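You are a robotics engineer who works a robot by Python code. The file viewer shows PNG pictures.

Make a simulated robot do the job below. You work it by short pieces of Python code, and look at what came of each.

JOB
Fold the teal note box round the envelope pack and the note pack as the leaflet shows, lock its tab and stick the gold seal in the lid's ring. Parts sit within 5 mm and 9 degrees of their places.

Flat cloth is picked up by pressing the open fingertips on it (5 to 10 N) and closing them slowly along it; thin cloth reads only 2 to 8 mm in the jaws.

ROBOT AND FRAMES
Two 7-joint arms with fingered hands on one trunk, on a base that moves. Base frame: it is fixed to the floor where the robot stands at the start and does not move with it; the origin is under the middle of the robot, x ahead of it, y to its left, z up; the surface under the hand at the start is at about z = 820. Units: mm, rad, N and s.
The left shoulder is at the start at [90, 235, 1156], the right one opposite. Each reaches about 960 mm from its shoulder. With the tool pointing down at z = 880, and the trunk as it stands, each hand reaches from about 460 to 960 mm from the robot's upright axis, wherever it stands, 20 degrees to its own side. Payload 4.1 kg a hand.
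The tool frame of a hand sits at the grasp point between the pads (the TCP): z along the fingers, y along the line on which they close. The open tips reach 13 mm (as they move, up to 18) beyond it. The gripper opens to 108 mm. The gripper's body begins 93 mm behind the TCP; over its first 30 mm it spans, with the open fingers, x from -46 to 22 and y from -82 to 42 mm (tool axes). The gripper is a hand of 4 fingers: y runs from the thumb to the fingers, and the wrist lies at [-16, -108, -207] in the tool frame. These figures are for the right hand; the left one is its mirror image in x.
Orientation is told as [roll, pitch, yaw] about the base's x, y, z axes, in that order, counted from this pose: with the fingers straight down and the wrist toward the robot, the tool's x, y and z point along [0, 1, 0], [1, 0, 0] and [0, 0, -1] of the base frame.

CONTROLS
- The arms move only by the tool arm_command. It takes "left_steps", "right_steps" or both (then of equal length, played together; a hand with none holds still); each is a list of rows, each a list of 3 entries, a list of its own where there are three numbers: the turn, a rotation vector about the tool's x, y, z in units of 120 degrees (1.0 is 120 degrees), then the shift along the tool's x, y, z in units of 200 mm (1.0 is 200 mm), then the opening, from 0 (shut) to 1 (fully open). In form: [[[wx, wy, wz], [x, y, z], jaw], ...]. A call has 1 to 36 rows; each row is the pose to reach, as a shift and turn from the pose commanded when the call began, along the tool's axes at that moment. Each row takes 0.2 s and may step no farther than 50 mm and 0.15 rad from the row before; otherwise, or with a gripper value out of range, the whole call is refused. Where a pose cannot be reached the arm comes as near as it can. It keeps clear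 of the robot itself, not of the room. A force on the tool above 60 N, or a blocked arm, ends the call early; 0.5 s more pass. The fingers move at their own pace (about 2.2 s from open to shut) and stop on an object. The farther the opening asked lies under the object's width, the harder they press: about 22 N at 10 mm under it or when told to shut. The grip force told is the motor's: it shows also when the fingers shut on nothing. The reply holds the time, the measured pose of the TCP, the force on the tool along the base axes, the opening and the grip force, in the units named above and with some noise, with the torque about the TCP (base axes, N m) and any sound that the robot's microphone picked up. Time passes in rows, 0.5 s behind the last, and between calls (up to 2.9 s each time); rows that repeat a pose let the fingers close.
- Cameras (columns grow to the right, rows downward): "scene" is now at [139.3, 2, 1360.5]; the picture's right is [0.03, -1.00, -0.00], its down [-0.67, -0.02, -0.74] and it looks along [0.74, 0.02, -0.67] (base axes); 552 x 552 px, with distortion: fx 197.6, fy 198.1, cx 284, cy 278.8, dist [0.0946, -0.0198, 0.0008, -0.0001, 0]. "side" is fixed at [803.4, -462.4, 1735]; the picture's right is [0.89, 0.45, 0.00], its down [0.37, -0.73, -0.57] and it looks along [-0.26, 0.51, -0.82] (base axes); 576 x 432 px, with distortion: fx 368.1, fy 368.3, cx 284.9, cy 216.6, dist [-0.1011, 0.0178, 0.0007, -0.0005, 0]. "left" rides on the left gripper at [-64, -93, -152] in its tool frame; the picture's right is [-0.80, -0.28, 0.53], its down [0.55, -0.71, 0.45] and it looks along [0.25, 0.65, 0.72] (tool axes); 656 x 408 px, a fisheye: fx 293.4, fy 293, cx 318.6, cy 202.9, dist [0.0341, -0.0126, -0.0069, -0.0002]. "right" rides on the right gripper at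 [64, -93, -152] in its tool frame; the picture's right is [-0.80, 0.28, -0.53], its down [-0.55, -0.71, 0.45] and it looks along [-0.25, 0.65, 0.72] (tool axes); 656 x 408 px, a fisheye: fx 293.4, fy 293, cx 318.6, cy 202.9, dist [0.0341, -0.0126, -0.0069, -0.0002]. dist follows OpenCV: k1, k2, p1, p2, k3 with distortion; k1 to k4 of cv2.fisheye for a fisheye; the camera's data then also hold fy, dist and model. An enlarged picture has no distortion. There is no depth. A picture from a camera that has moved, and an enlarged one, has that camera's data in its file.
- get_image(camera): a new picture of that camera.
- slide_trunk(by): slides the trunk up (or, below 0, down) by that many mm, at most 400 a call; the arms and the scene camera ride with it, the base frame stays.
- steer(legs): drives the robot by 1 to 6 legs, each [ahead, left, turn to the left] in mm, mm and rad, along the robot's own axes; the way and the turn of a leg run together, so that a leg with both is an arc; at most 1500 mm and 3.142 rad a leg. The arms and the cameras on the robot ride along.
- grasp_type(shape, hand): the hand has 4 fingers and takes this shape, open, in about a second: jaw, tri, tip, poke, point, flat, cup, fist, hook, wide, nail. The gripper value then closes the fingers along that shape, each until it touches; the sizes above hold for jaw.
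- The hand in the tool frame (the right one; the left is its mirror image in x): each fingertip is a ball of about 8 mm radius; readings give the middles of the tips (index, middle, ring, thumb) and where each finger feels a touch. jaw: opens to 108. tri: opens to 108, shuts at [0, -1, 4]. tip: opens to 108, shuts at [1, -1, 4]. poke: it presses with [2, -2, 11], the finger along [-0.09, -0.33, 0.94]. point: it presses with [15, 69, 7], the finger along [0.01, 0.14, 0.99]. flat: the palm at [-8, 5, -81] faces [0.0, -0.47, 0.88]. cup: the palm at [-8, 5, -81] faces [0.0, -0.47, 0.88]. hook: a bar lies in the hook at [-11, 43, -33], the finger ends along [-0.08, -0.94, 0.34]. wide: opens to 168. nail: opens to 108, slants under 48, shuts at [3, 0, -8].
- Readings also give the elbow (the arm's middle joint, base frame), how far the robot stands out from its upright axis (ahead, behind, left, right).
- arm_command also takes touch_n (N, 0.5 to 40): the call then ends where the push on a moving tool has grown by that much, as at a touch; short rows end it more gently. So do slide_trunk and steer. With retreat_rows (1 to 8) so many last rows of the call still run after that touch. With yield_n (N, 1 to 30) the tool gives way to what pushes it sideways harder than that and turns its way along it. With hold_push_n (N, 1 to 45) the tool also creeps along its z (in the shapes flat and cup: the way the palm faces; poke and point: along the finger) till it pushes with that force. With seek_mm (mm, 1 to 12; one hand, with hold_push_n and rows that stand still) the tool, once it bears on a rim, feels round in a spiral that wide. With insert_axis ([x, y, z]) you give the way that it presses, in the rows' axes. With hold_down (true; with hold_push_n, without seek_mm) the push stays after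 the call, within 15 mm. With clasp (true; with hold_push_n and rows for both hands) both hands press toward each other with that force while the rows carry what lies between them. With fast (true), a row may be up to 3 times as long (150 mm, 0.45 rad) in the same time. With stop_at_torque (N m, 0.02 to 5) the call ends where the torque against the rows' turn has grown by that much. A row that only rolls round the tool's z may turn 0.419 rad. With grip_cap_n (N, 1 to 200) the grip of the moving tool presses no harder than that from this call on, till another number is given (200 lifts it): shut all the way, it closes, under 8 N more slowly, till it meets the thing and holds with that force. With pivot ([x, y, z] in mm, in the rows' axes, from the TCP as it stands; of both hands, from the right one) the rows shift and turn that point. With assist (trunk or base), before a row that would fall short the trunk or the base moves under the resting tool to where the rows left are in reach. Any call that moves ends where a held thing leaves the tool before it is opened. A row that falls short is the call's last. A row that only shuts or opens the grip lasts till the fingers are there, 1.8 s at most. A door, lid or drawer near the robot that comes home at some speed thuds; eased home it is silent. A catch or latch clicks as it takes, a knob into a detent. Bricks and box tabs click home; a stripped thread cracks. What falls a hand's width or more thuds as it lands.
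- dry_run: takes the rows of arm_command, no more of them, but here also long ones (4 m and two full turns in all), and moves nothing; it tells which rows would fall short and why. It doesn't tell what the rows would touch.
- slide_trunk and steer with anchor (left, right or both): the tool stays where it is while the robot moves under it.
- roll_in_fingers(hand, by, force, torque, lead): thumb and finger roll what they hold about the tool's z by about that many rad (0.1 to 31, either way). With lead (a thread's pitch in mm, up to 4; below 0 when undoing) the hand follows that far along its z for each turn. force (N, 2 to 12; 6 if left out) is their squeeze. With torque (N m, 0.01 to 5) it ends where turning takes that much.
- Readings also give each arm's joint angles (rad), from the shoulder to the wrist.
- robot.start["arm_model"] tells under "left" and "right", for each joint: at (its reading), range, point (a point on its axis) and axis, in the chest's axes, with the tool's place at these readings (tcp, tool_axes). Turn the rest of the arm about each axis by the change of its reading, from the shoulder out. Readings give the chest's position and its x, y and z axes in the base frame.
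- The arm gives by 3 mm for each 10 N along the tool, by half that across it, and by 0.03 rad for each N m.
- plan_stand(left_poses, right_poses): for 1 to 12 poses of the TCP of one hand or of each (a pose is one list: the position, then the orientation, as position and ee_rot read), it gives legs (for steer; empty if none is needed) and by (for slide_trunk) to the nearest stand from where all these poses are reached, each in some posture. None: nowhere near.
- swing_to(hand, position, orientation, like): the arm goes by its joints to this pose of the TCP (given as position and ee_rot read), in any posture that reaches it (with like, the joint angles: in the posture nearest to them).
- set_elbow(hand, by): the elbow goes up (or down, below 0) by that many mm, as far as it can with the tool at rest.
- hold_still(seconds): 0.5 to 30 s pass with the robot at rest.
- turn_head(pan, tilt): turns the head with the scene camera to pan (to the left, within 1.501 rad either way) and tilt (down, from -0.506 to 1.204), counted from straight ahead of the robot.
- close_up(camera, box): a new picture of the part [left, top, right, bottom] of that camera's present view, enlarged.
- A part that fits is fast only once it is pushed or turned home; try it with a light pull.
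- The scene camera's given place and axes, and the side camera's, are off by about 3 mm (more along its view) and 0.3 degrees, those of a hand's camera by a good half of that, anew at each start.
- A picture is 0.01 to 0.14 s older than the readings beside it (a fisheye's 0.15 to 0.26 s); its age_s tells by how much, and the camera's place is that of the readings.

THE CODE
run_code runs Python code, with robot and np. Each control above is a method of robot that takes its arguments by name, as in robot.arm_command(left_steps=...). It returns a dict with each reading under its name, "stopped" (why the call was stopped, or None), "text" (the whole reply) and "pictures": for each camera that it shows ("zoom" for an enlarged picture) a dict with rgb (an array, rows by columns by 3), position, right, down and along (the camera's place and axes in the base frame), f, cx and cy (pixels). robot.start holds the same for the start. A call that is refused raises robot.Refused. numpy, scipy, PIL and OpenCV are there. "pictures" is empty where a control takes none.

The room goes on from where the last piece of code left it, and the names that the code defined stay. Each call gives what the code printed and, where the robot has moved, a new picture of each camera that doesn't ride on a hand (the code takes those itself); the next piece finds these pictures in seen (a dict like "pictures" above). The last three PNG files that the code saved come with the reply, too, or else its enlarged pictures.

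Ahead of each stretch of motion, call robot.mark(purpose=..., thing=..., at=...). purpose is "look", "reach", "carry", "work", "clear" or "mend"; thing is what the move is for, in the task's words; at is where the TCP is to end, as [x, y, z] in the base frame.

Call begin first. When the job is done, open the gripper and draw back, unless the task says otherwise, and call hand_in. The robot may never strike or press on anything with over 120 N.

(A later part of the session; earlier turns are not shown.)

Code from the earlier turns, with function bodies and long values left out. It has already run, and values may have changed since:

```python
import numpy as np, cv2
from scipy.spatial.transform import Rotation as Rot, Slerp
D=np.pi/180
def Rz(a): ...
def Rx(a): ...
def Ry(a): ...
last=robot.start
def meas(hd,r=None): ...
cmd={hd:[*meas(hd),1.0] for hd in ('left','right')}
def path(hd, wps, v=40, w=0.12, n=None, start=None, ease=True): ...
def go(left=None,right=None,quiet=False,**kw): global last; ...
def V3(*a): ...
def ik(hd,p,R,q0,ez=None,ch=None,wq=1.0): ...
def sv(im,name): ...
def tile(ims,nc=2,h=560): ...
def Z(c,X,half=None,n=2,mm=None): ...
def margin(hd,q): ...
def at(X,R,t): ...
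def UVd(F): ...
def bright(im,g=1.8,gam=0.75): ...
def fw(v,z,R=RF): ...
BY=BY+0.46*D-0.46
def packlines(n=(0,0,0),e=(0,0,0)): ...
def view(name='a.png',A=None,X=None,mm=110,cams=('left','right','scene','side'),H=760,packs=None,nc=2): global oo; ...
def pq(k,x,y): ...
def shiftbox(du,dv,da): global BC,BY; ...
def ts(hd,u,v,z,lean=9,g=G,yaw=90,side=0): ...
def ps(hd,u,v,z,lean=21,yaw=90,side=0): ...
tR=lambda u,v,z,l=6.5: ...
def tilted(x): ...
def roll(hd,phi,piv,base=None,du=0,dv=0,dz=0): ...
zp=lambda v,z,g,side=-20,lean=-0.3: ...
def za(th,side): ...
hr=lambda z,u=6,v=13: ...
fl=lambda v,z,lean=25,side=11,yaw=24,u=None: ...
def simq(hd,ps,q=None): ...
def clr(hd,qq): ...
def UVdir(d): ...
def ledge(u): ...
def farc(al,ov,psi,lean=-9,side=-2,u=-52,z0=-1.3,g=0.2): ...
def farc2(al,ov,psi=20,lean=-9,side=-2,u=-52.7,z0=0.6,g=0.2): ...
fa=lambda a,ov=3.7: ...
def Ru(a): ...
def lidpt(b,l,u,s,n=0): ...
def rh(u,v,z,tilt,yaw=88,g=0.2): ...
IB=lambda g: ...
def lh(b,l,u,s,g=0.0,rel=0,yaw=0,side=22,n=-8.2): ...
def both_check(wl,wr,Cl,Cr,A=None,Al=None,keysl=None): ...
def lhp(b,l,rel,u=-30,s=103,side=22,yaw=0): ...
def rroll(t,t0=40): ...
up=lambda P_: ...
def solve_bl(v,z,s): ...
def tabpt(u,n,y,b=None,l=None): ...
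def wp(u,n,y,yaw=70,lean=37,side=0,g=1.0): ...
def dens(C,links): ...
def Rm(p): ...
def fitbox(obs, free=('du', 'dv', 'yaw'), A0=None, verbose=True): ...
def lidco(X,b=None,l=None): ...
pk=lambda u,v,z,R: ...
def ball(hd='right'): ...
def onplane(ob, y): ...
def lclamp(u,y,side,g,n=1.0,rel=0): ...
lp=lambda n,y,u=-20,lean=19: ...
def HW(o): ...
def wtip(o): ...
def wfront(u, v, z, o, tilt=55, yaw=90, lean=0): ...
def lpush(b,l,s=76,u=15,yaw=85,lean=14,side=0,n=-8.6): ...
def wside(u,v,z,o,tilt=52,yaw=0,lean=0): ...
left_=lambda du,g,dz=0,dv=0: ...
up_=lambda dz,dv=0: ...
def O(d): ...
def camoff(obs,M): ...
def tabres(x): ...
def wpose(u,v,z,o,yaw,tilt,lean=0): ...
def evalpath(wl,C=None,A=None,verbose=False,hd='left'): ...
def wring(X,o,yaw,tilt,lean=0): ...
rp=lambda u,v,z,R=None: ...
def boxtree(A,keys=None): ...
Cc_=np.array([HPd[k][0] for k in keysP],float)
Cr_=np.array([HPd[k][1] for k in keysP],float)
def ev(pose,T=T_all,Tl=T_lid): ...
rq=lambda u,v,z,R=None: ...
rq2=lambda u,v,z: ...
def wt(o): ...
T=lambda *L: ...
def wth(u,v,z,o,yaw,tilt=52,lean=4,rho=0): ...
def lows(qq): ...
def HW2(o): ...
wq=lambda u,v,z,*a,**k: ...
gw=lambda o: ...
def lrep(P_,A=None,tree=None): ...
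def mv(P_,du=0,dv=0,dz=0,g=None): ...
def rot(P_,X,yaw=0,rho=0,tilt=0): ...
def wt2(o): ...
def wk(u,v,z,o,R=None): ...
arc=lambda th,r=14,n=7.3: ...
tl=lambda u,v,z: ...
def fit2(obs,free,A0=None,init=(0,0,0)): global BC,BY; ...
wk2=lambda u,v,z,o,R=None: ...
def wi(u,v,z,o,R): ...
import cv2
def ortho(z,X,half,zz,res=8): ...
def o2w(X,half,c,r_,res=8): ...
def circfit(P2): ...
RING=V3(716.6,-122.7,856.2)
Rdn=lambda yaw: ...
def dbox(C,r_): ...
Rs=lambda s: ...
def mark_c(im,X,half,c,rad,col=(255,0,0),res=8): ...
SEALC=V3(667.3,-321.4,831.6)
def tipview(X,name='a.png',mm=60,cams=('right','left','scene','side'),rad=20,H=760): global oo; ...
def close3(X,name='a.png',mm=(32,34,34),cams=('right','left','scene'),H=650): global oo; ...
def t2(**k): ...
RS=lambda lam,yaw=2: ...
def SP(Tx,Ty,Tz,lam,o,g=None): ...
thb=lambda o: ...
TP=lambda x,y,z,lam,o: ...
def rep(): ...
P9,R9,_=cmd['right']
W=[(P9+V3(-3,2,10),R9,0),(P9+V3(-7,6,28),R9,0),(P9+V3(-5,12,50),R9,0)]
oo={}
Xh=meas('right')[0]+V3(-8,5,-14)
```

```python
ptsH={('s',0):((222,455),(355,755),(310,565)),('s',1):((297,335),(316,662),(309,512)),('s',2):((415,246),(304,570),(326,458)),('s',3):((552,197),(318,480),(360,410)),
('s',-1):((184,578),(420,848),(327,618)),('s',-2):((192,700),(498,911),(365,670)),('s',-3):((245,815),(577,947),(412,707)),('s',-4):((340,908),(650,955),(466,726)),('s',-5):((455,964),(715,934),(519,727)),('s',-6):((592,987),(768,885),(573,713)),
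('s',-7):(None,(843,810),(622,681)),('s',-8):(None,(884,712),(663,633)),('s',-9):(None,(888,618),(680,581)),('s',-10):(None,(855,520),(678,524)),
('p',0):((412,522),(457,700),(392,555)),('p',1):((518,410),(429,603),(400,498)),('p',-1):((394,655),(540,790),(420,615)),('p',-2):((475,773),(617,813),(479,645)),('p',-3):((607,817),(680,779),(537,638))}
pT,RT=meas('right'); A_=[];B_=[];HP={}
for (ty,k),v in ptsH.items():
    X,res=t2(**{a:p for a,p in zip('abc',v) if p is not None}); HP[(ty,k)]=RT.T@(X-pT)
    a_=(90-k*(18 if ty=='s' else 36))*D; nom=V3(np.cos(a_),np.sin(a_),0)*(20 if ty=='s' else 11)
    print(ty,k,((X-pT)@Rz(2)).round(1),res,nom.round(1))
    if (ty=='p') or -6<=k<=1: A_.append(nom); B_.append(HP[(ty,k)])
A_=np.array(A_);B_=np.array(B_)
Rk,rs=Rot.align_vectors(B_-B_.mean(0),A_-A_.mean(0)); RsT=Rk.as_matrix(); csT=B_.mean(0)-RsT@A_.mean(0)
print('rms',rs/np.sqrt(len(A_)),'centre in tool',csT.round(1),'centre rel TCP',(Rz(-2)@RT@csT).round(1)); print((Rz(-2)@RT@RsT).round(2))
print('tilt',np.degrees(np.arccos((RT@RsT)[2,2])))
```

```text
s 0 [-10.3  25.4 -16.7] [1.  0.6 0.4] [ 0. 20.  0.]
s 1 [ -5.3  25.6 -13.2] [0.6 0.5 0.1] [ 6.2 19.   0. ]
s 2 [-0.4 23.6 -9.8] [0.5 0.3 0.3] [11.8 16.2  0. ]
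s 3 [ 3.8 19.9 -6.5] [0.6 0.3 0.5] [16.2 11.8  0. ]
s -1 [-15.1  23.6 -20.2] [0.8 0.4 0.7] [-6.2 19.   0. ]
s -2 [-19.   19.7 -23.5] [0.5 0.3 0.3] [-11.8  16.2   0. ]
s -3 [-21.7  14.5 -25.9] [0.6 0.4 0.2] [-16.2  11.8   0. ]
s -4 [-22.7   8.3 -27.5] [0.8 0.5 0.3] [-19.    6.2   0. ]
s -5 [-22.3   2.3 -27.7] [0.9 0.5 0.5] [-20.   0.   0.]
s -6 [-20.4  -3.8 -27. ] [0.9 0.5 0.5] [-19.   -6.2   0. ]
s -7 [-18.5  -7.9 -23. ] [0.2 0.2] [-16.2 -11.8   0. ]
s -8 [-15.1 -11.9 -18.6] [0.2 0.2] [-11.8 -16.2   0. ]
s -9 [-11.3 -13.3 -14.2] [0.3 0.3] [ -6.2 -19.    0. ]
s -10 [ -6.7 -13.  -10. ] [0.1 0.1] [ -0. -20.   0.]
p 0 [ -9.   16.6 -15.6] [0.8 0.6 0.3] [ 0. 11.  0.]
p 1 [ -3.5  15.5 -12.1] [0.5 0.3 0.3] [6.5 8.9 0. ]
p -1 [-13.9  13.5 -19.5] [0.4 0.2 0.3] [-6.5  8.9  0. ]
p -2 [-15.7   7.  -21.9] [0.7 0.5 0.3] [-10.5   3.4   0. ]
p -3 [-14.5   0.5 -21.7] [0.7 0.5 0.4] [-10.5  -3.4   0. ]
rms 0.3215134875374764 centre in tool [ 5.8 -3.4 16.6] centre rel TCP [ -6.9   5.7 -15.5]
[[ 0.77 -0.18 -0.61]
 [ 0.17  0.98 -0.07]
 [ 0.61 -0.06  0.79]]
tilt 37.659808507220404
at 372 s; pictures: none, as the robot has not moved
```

```python
X,res=t2(b=(281,80),c=(445,192)); DIPt=RT.T@(X-pT); print('index DIP',DIPt.round(1),res)
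X,res=t2(a=(757,890),b=(1230,345),c=(601,438)); IPt=RT.T@(X-pT); print('thumb IP',IPt.round(1),res)
X,res=t2(b=(281,80),c=(445,192))
print(np.c_[Cc_,Cr_].round().astype(int).tolist())
qn=np.array(last['right_joint angles'])
for yaw in (-23,-5,13):
    for lam in (-15,-25,-32,-38):
        R=RS(lam,yaw); p=RING+V3(0,0,5)-R@csT
        best=None
        for q0_ in (qn,[1.5,0.7,-1.5,1.9,1.2,-1.6,1.8],[1.8,0.9,-1.7,1.9,1.4,-1.4,2]):
            q,e,J=ik('right',p,R,np.array(q0_),wq=0.3)
            if best is None or (e,-margin('right',q))<(best[1]-0.01,0): best=(q,e,J)
        q,e,J=best; Ms=R@RsT
        print(yaw,lam,q.round(2),round(e,1),'m',round(margin('right',q),2),'tilt',round(np.degrees(np.arccos(Ms[2,2]))),'DIP',(R@(DIPt-csT)).round(),clr('right',q))
```

```text
index DIP [ 10.1  22.3 -13.3] [0.2 0.2]
thumb IP [  7.9 -27.5 -15. ] [0.8 0.4 0.4]
[[2, 0, 3, 7], [3, 4, -5, 7], [4, 8, -11, 8], [5, 14, -24, 8], [6, 19, -37, 10], [8, 25, -60, 10], [9, 30, -86, 12], [-10, 5, -30, 8], [-12, 34, -36, 10], [-10, -4, -50, 8], [-32, 28, -44, 10], [-29, 3, -42, 9], [-34, 26, -88, 14], [2, -23, -28, 10], [-1, -38, -42, 9], [-4, -54, -55, 15], [-6, -60, -80, 20], [-14, -20, -105, 38], [64, -93, -152, 24], [-13, 32, -88, 14], [-32, 28, -55, 11], [-33, 27, -66, 11], [-34, 26, -77, 11], [-12, 34, -49, 11], [-12, 33, -62, 11], [-13, 32, -75, 11], [7, 22, -49, 10], [8, 24, -62, 10], [8, 27, -74, 10], [4, 11, -18, 8], [5, 14, -24, 8], [6, 16, -30, 8], [2, 2, -1, 8], [3, 4, -4, 8], [3, 6, -8, 8], [-10, 12, -32, 8], [-11, 19, -33, 8], [-12, 27, -35, 8], [-30, 9, -42, 8], [-30, 16, -43, 8], [-31, 22, -44, 8], [0, -31, -35, 10], [-1, -38, -42, 10], [-2, -46, -48, 10]]
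-23 -15 [ 1.51  0.77 -1.54  1.94  1.19 -1.45  2.03] 0.0 m 0.56 tilt 35 DIP [32. -9. 22.] (178, 125, 164)
-23 -25 [ 1.51  0.77 -1.51  1.84  1.38 -1.39  1.88] 0.0 m 0.62 tilt 25 DIP [ 35. -10.  16.] (196, 122, 145)
-23 -32 [ 1.49  0.77 -1.47  1.75  1.51 -1.38  1.77] 0.0 m 0.63 tilt 19 DIP [ 36. -11.  12.] (210, 118, 133)
-23 -38 [ 1.47  0.75 -1.43  1.66  1.61 -1.39  1.67] 0.0 m 0.61 tilt 13 DIP [ 37. -11.   8.] (222, 114, 123)
-5 -15 [ 1.5   0.8  -1.55  1.95  1.15 -1.32  1.72] 0.0 m 0.56 tilt 35 DIP [33.  1. 22.] (185, 125, 157)
-5 -25 [ 1.5   0.77 -1.51  1.81  1.38 -1.32  1.56] 0.0 m 0.69 tilt 25 DIP [36.  1. 16.] (192, 122, 136)
-5 -32 [ 1.49  0.74 -1.46  1.7   1.51 -1.36  1.44] 0.0 m 0.65 tilt 19 DIP [38.  1. 12.] (198, 118, 123)
-5 -38 [ 1.47  0.7  -1.42  1.59  1.61 -1.41  1.34] 0.0 m 0.59 tilt 13 DIP [39.  1.  8.] (204, 114, 112)
13 -15 [ 1.5   0.82 -1.55  1.94  1.16 -1.19  1.4 ] 0.0 m 0.57 tilt 35 DIP [31. 12. 22.] (200, 125, 152)
13 -25 [ 1.5   0.76 -1.5   1.79  1.39 -1.26  1.23] 0.0 m 0.73 tilt 25 DIP [34. 12. 16.] (194, 122, 132)
13 -32 [ 1.49  0.71 -1.45  1.66  1.52 -1.34  1.11] 0.0 m 0.67 tilt 19 DIP [36. 13. 12.] (192, 118, 119)
13 -38 [ 1.47  0.65 -1.41  1.53  1.61 -1.43  1.02] 0.0 m 0.58 tilt 13 DIP [37. 13.  8.] (191, 114, 106)
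at 372 s; pictures: none, as the robot has not moved
```

```python
pR,RR=meas('right'); print(pR,RR, cmd['right'])
cs=pR+RR@csT; print(cs, RR@RsT)
close3(cs,'a.png',mm=(40,50,50,50),cams=('right','left','scene','side'))
r=robot.get_image(camera='scene'); r2=robot.get_image(camera='side'); r3=robot.get_image(camera='left'); r4=robot.get_image(camera='right')
sv(tile([r['pictures']['scene']['rgb'],r2['pictures']['side']['rgb'],r3['pictures']['left']['rgb'],r4['pictures']['right']['rgb']],2,600),'b.png')
print(r['text'])
```

```text
[ 668.3 -316.2  895.5] [[-0.03  0.98 -0.22]
 [ 1.    0.03 -0.01]
 [-0.   -0.22 -0.98]] [array([ 669.7 , -316.88,  897.9 ]), array([[-0.03,  0.98, -0.21],
       [ 1.  ,  0.03, -0.01],
       [ 0.  , -0.21, -0.98]]), 0.0]
[ 661.17 -310.7   880.03] [[ 0.77 -0.21 -0.6 ]
 [ 0.2   0.98 -0.09]
 [ 0.61 -0.06  0.79]]
taken
at 372 s; pictures: a.png, b.png
```

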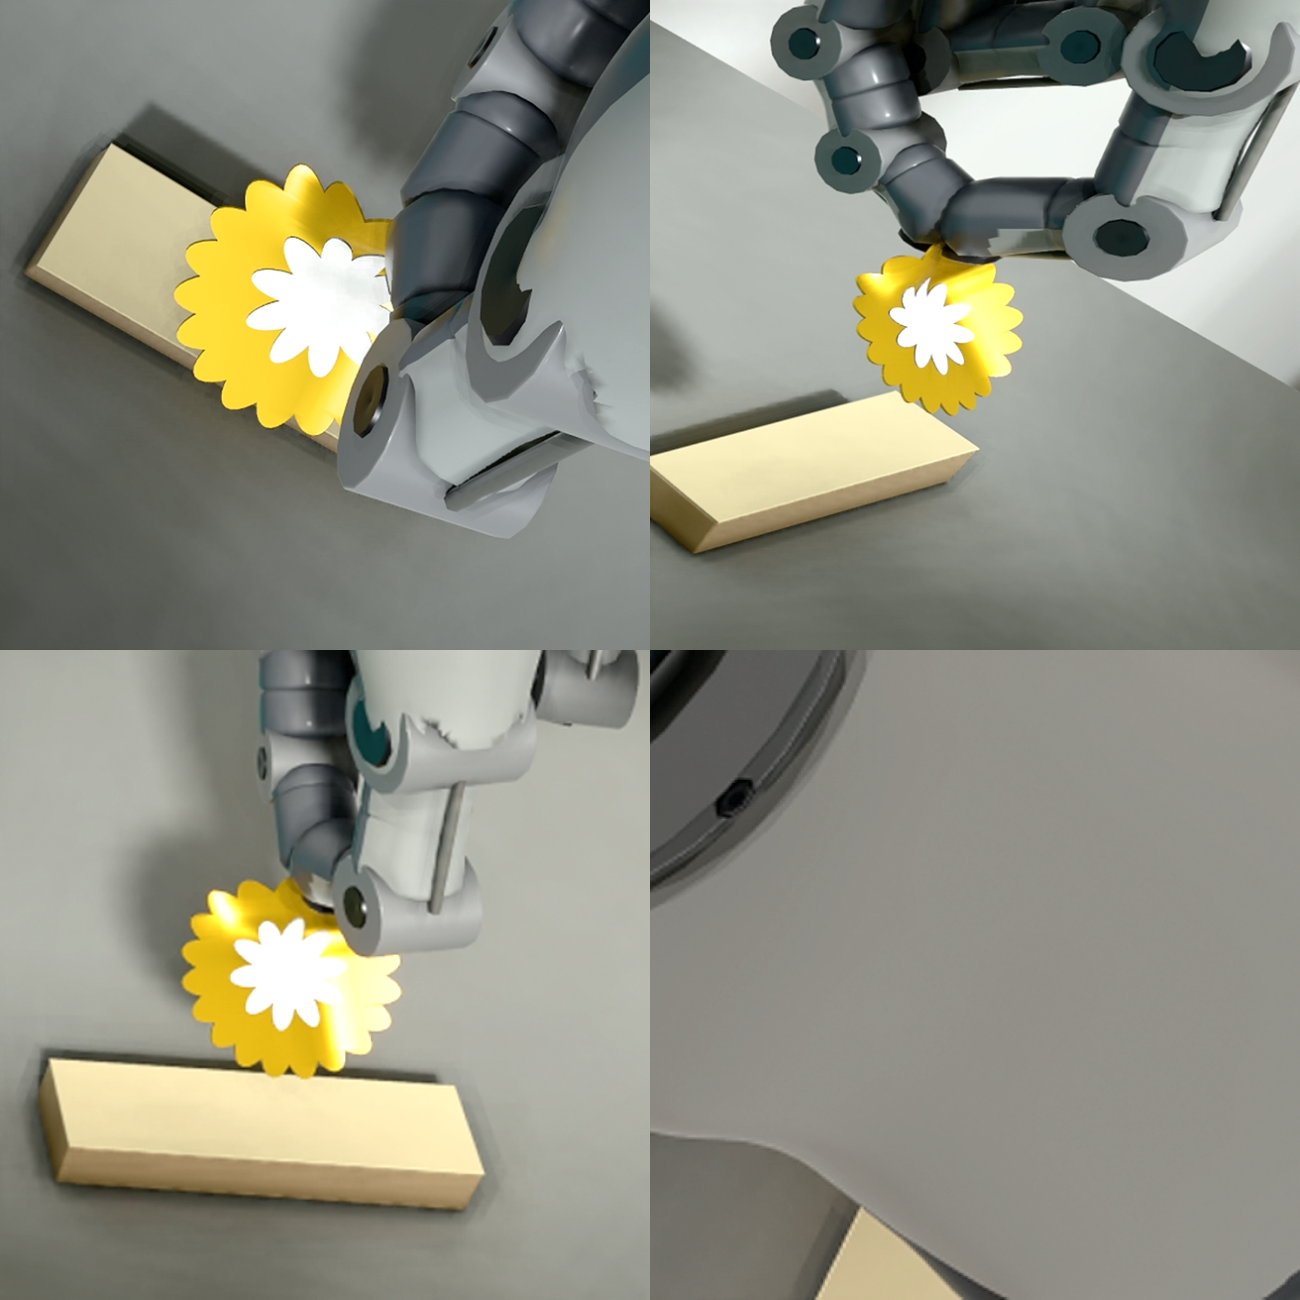

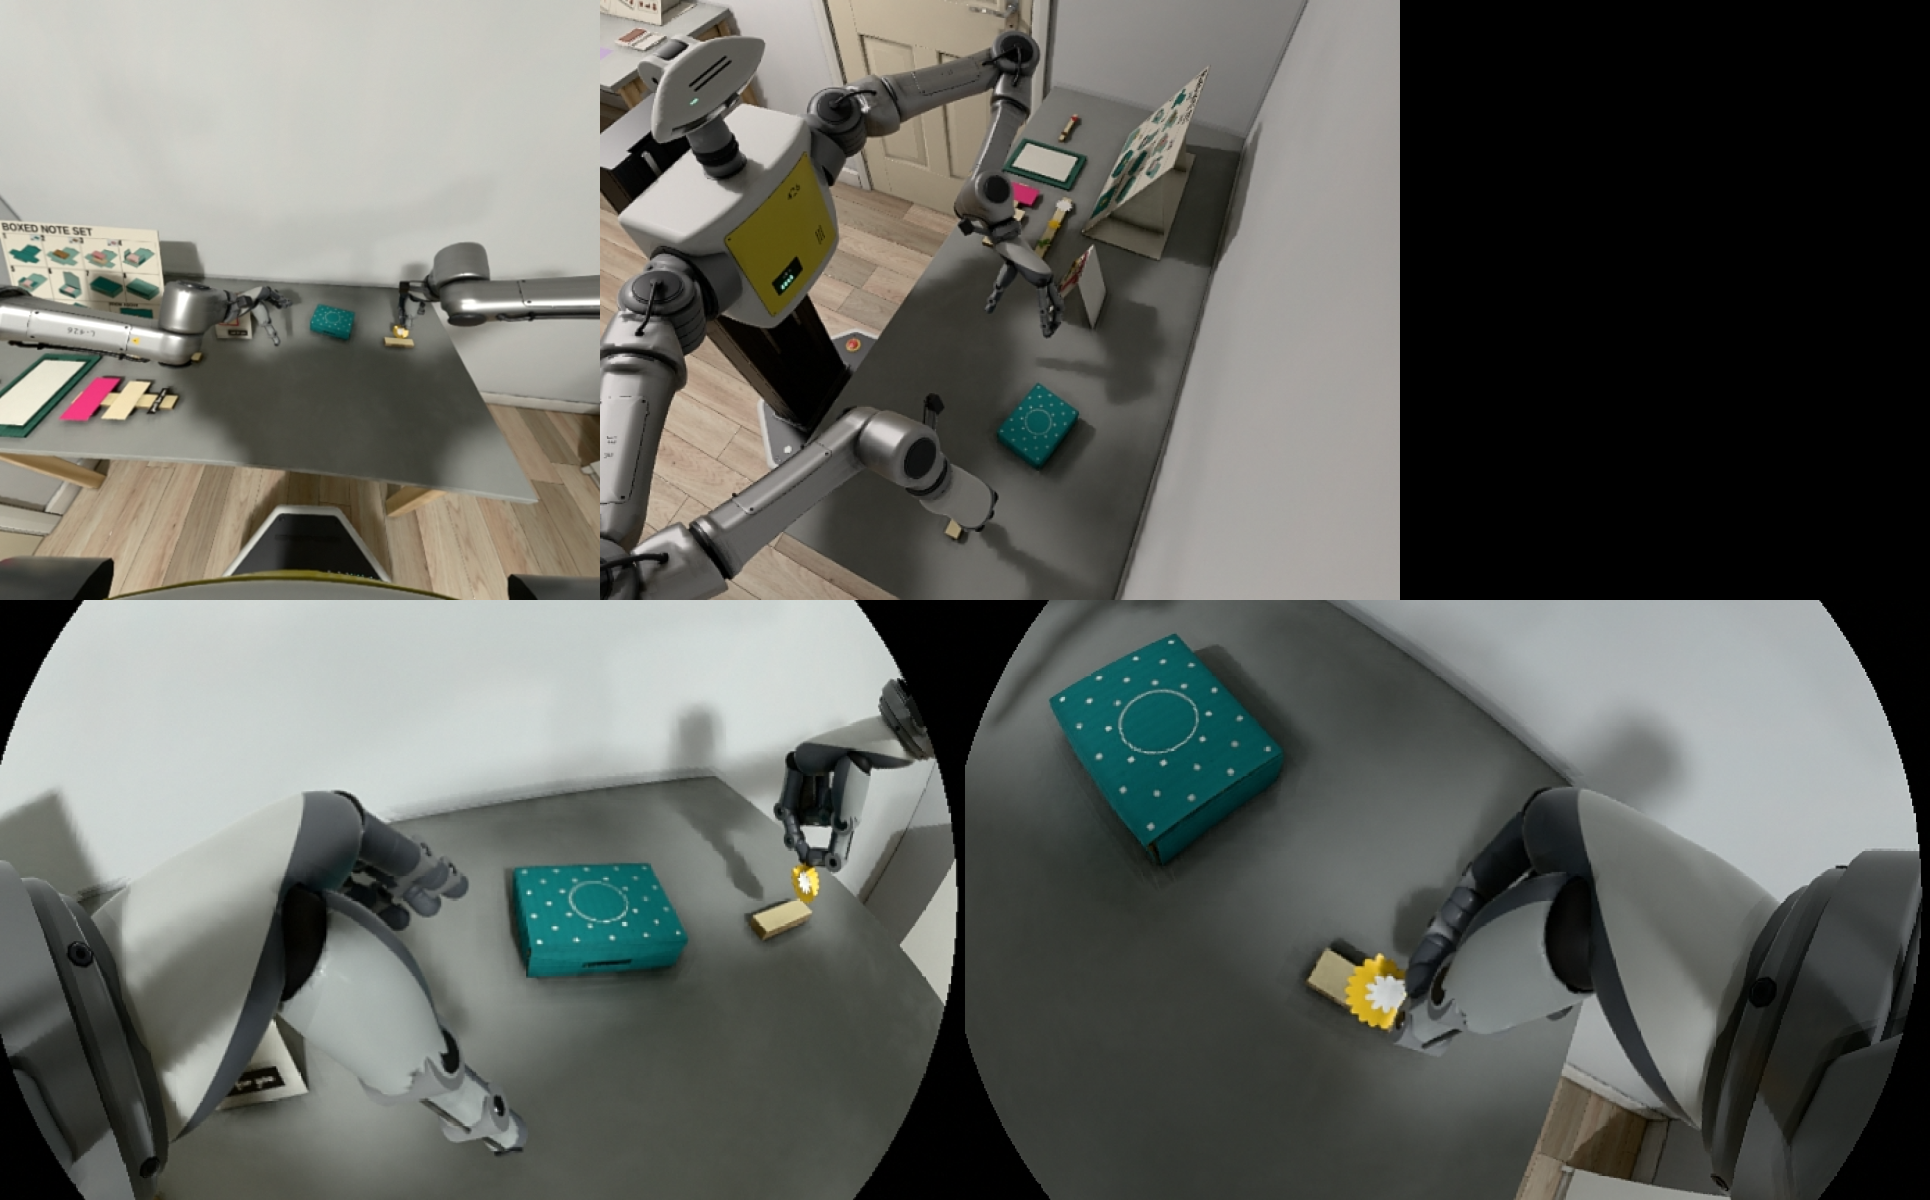

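```python
print(Ry(10), Rx(10))
vv=Rz(BY)@V3(1,0,0); uu=Rz(BY)@V3(0,1,0)
def RSeal(tilt,yaw=BY,roll=0): return Rz(yaw)@Ry(-tilt)@Rx(roll)
U,S_,Vt=np.linalg.svd(RsT); RsT=U@Vt
for tl in (22,25,28):
    Rt=RSeal(tl)@RsT.T
    near=csT+RsT@V3(-20,0,0)
    p=at(RING-20*vv+V3(0,0,5),Rt,near)
    q,e,J=ik('right',p,Rt,np.array(last['right_joints']) if 'right_joints' in last else np.array([1.401,1.346,-1.567,2.323,1.045,-1.166,1.484]),wq=0.3)
    Hh=csT+RsT@V3(6.7,0,0); pf=at(RING+6.7*vv+V3(0,0,0.5),Rt,Hh)
    print(tl,p,pf,pf-RING,Rt[:,0],Rt[:,2],q,e,clr('right',q),'DIP',(pf+Rt@DIPt)[2]-RING[2], 'cam',pf+Rt@V3(64,-93,-152)-RING)
    print({k:round((p+Rt@v)[2]-RING[2],1) for k,v in HP.items()})
print([k for k in last.keys()])
```

```text
[[ 0.98  0.    0.17]
 [ 0.    1.    0.  ]
 [-0.17  0.    0.98]] [[ 1.    0.    0.  ]
 [ 0.    0.98 -0.17]
 [ 0.    0.17  0.98]]
22 [ 722.99 -131.97  881.65] [ 724.89 -132.37  867.15] [ 8.29 -9.67 10.95] [0.39 0.92 0.  ] [-0.44  0.19 -0.88] [ 1.51  0.78 -1.48  1.8   1.46 -1.38  1.83] 0.0008201850678876206 (206, 127, 140) DIP 12.011122748281423 cam [ 24.56  52.49 189.05]
{('s', 0): np.float64(12.3), ('s', 1): np.float64(14.3), ('s', 2): np.float64(16.2), ('s', 3): np.float64(18.3), ('s', -1): np.float64(10.2), ('s', -2): np.float64(8.1), ('s', -3): np.float64(6.5), ('s', -4): np.float64(5.2), ('s', -5): np.float64(4.9), ('s', -6): np.float64(5.0), ('s', -7): np.float64(8.4), ('s', -8): np.float64(11.7), ('s', -9): np.float64(14.8), ('s', -10): np.float64(17.6), ('p', 0): np.float64(13.0), ('p', 1): np.float64(14.8), ('p', -1): np.float64(10.6), ('p', -2): np.float64(8.7), ('p', -3): np.float64(8.6)}
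25 [ 721.9  -131.74  883.1 ] [ 724.35 -132.26  867.32] [ 7.75 -9.56 11.12] [0.39 0.92 0.01] [-0.39  0.18 -0.9 ] [ 1.51  0.79 -1.5   1.85  1.4  -1.38  1.88] 0.0007463554105867521 (202, 130, 146) DIP 13.607048036381343 cam [ 14.89  54.55 189.13]
{('s', 0): np.float64(13.3), ('s', 1): np.float64(15.6), ('s', 2): np.float64(17.8), ('s', 3): np.float64(20.0), ('s', -1): np.float64(10.9), ('s', -2): np.float64(8.5), ('s', -3): np.float64(6.7), ('s', -4): np.float64(5.3), ('s', -5): np.float64(4.9), ('s', -6): np.float64(5.1), ('s', -7): np.float64(8.5), ('s', -8): np.float64(12.0), ('s', -9): np.float64(15.4), ('s', -10): np.float64(18.5), ('p', 0): np.float64(13.9), ('p', 1): np.float64(16.1), ('p', -1): np.float64(11.2), ('p', -2): np.float64(9.2), ('p', -3): np.float64(9.0)}
28 [ 720.74 -131.49  884.49] [ 723.8  -132.14  867.45] [ 7.2  -9.44 11.25] [0.39 0.92 0.02] [-0.35  0.17 -0.92] [ 1.52  0.79 -1.51  1.89  1.34 -1.39  1.93] 0.000694042818114069 (199, 132, 153) DIP 15.167047816873264 cam [  5.24  56.6  188.69]
{('s', 0): np.float64(14.3), ('s', 1): np.float64(16.8), ('s', 2): np.float64(19.3), ('s', 3): np.float64(21.7), ('s', -1): np.float64(11.5), ('s', -2): np.float64(8.9), ('s', -3): np.float64(6.9), ('s', -4): np.float64(5.3), ('s', -5): np.float64(4.9), ('s', -6): np.float64(5.1), ('s', -7): np.float64(8.7), ('s', -8): np.float64(12.3), ('s', -9): np.float64(15.9), ('s', -10): np.float64(19.3), ('p', 0): np.float64(14.9), ('p', 1): np.float64(17.3), ('p', -1): np.float64(11.8), ('p', -2): np.float64(9.6), ('p', -3): np.float64(9.5)}
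['stopped', 'text', 'time_s', 'left_position', 'left_ee_rot', 'left_ft_force', 'left_torque', 'left_opening', 'left_grip_force', 'left_shape', 'left_fingertips', 'left_joint angles', 'left_elbow', 'right_position', 'right_ee_rot', 'right_ft_force', 'right_torque', 'right_opening', 'right_grip_force', 'right_shape', 'right_fingertips', 'right_touch', 'right_joint angles', 'right_elbow', "right joints allow a turn about the tool's z of", 'trunk travel left (down, up)', 'robot x, y, heading', 'stands out', 'chest position', 'chest axes', 'head pan, tilt', 'pictures']
at 372 s; pictures: none, as the robot has not moved
```

```python
RT=RSeal(25)@RsT.T
nearT=csT+RsT@V3(-20,0,0); HhT=csT+RsT@V3(6.7,0,0)
pH=at(RING-20*vv+V3(0,0,6),RT,nearT)
p0,R0_=cmd['right'][0],cmd['right'][1]
sl=Slerp([0,1],Rot.from_matrix([R0_,RT]))
wps=[(p0*0.75+pH*0.25+V3(0,0,14),sl(0.3).as_matrix(),0),(p0*0.25+pH*0.75+V3(0,0,21),sl(0.85).as_matrix(),0),(pH+V3(-1,-4,7),RT,0),(pH,RT,0)]
ps=path('right',wps,v=16,w=0.06); ps+= [ps[-1]]*2
print(len(ps),[ (np.round(a[0]).tolist(), round((a[0]+a[1]@nearT)[2]-RING[2])) for a in ps])
robot.mark(purpose='carry',thing='gold seal',at=pH.round(1).tolist())
r=go(right=ps); print(r['stopped'],pH)
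close3(RING+V3(0,0,8),'a.png',mm=(40,40,45,55),cams=('right','left','scene','side'))
```

```text
18 [([670.0, -315.0, 899.0], 15), ([672.0, -308.0, 901.0], 17), ([676.0, -296.0, 904.0], 21), ([680.0, -282.0, 908.0], 25), ([684.0, -267.0, 908.0], 26), ([688.0, -252.0, 908.0], 27), ([692.0, -236.0, 909.0], 27), ([697.0, -221.0, 909.0], 28), ([701.0, -206.0, 909.0], 28), ([705.0, -191.0, 909.0], 29), ([709.0, -176.0, 909.0], 29), ([714.0, -161.0, 905.0], 27), ([718.0, -146.0, 899.0], 20), ([721.0, -137.0, 892.0], 14), ([722.0, -133.0, 886.0], 8), ([722.0, -132.0, 884.0], 6), ([722.0, -132.0, 884.0], 6), ([722.0, -132.0, 884.0], 6)]
t 375.9 stopped: None
right p [721.6, -132.0, 880.8] rpy [  0.2  25.8 -22.9] F [0.3, -0.5, 0.4] open 0.0 grip 10.3 elb [566.9, -451.5, 1185.4]
   tips [[3.5, 3.9, -6.4], [-9.2, -4.7, -56.2], [-26.5, -7.1, -63.7], [2.5, -3.7, -8.5]] err [-0.3 -0.3 -3.3] 0.57 q [1.525, 0.792, -1.513, 1.859, 1.407, -1.374, 1.888]
  > left_mean force: [0.13, 0.08, -0.34]
  > right_mean force: [0.31, 0.36, -0.06]
  > right joints allow a turn about the tool's z of: [1.745, -2.967]
None [ 721.9  -131.74  884.1 ]
at 376 s; pictures: scene, side, a.png
```

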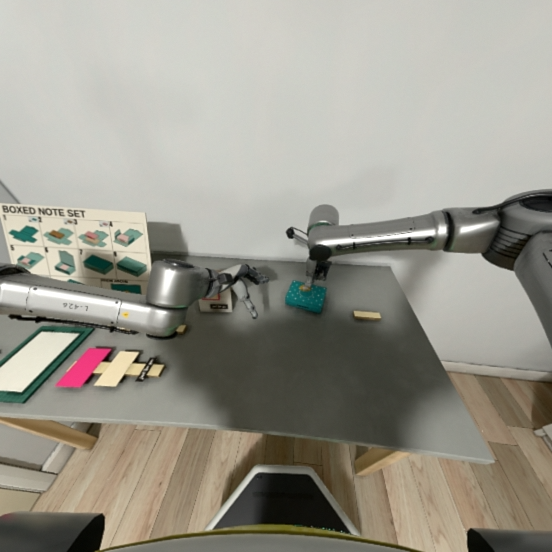

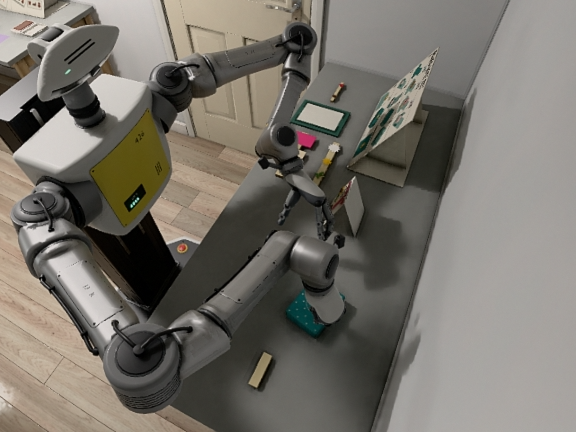

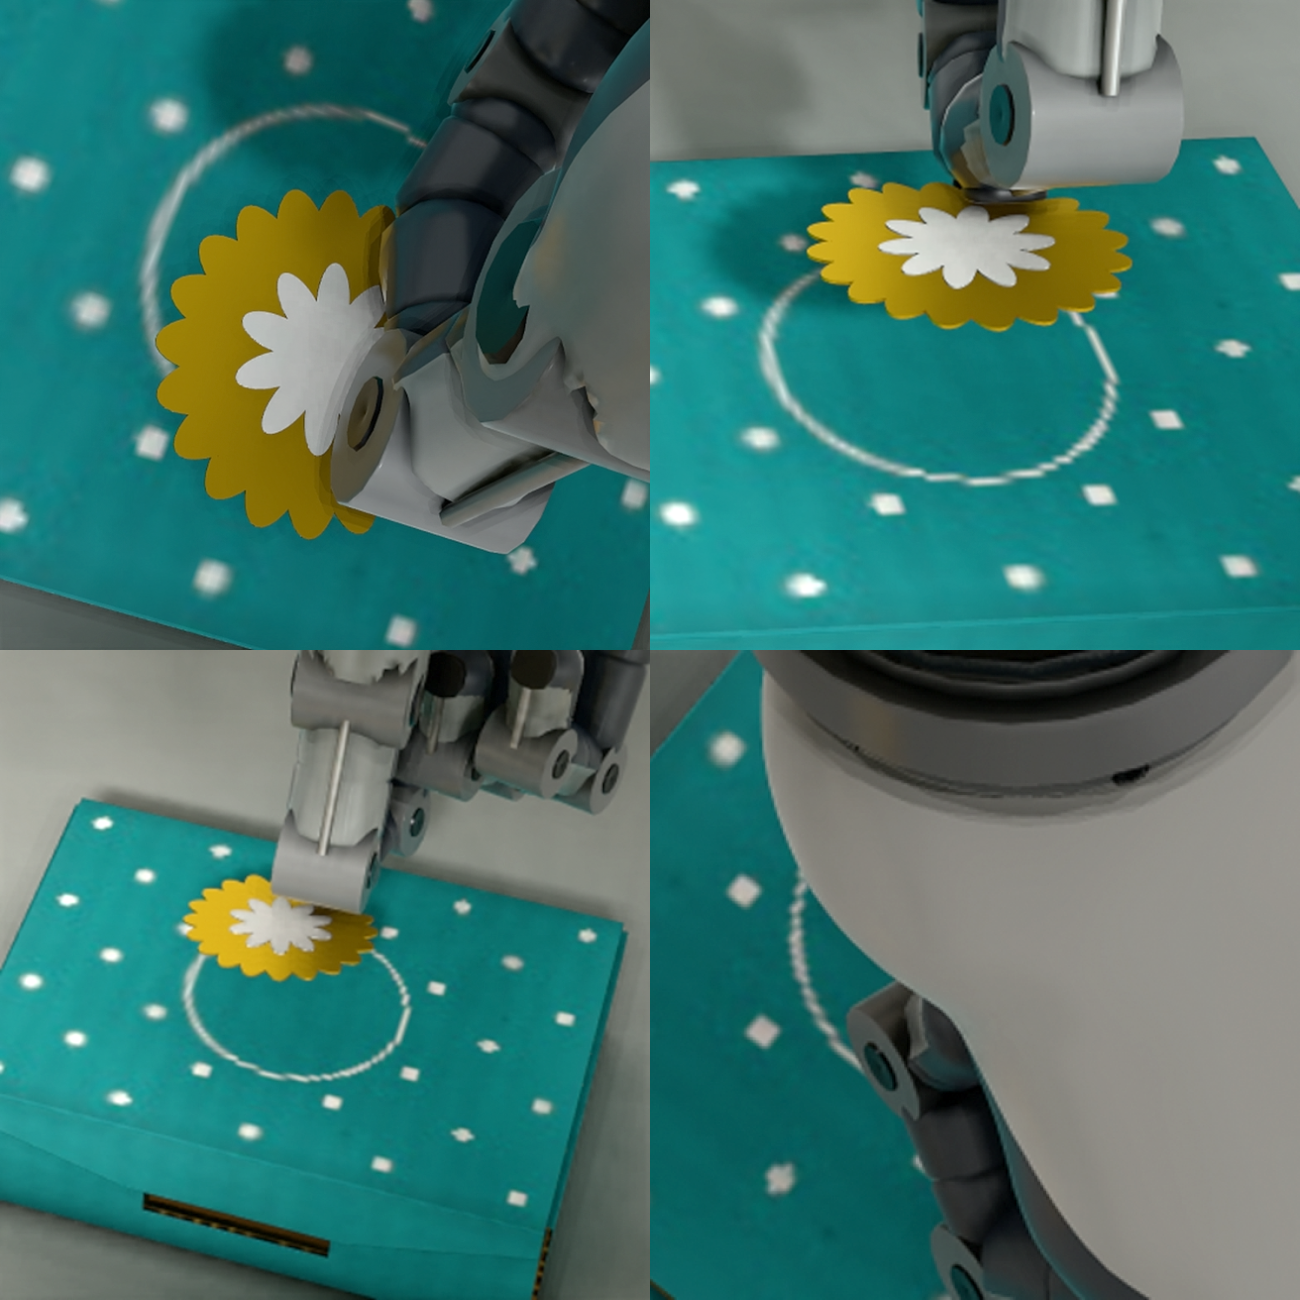

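```python
pR,RR=meas('right')
Xc=RING+V3(-3,0,20)
oo={}
for k,c,m in (('a','right',27),('b','left',27),('c','scene',27)):
    z=Z(c,Xc,n=3,mm=m); z['rgb']=bright(z['rgb'],1.5,0.8); oo[k]=z
    print(k,z['rgb'].shape,z['position'])
    sv(cv2.resize(z['rgb'],None,fx=2,fy=2,interpolation=cv2.INTER_CUBIC),k+'.png')
print(last['right_touch'],last['right_grip_force'])
```

```text
a (656, 656, 3) [ 731.1   -67.77 1061.53]
b (656, 656, 3) [ 504.49   35.17 1089.72]
c (552, 552, 3) [ 232.08  -96.69 1349.49]
Traceback (most recent call last):
  File "code323", line 8, in <module>
    print(last['right_touch'],last['right_grip_force'])
          ~~~~^^^^^^^^^^^^^^^
KeyError: 'right_touch'
at 376 s; pictures: a.png, b.png, c.png
```

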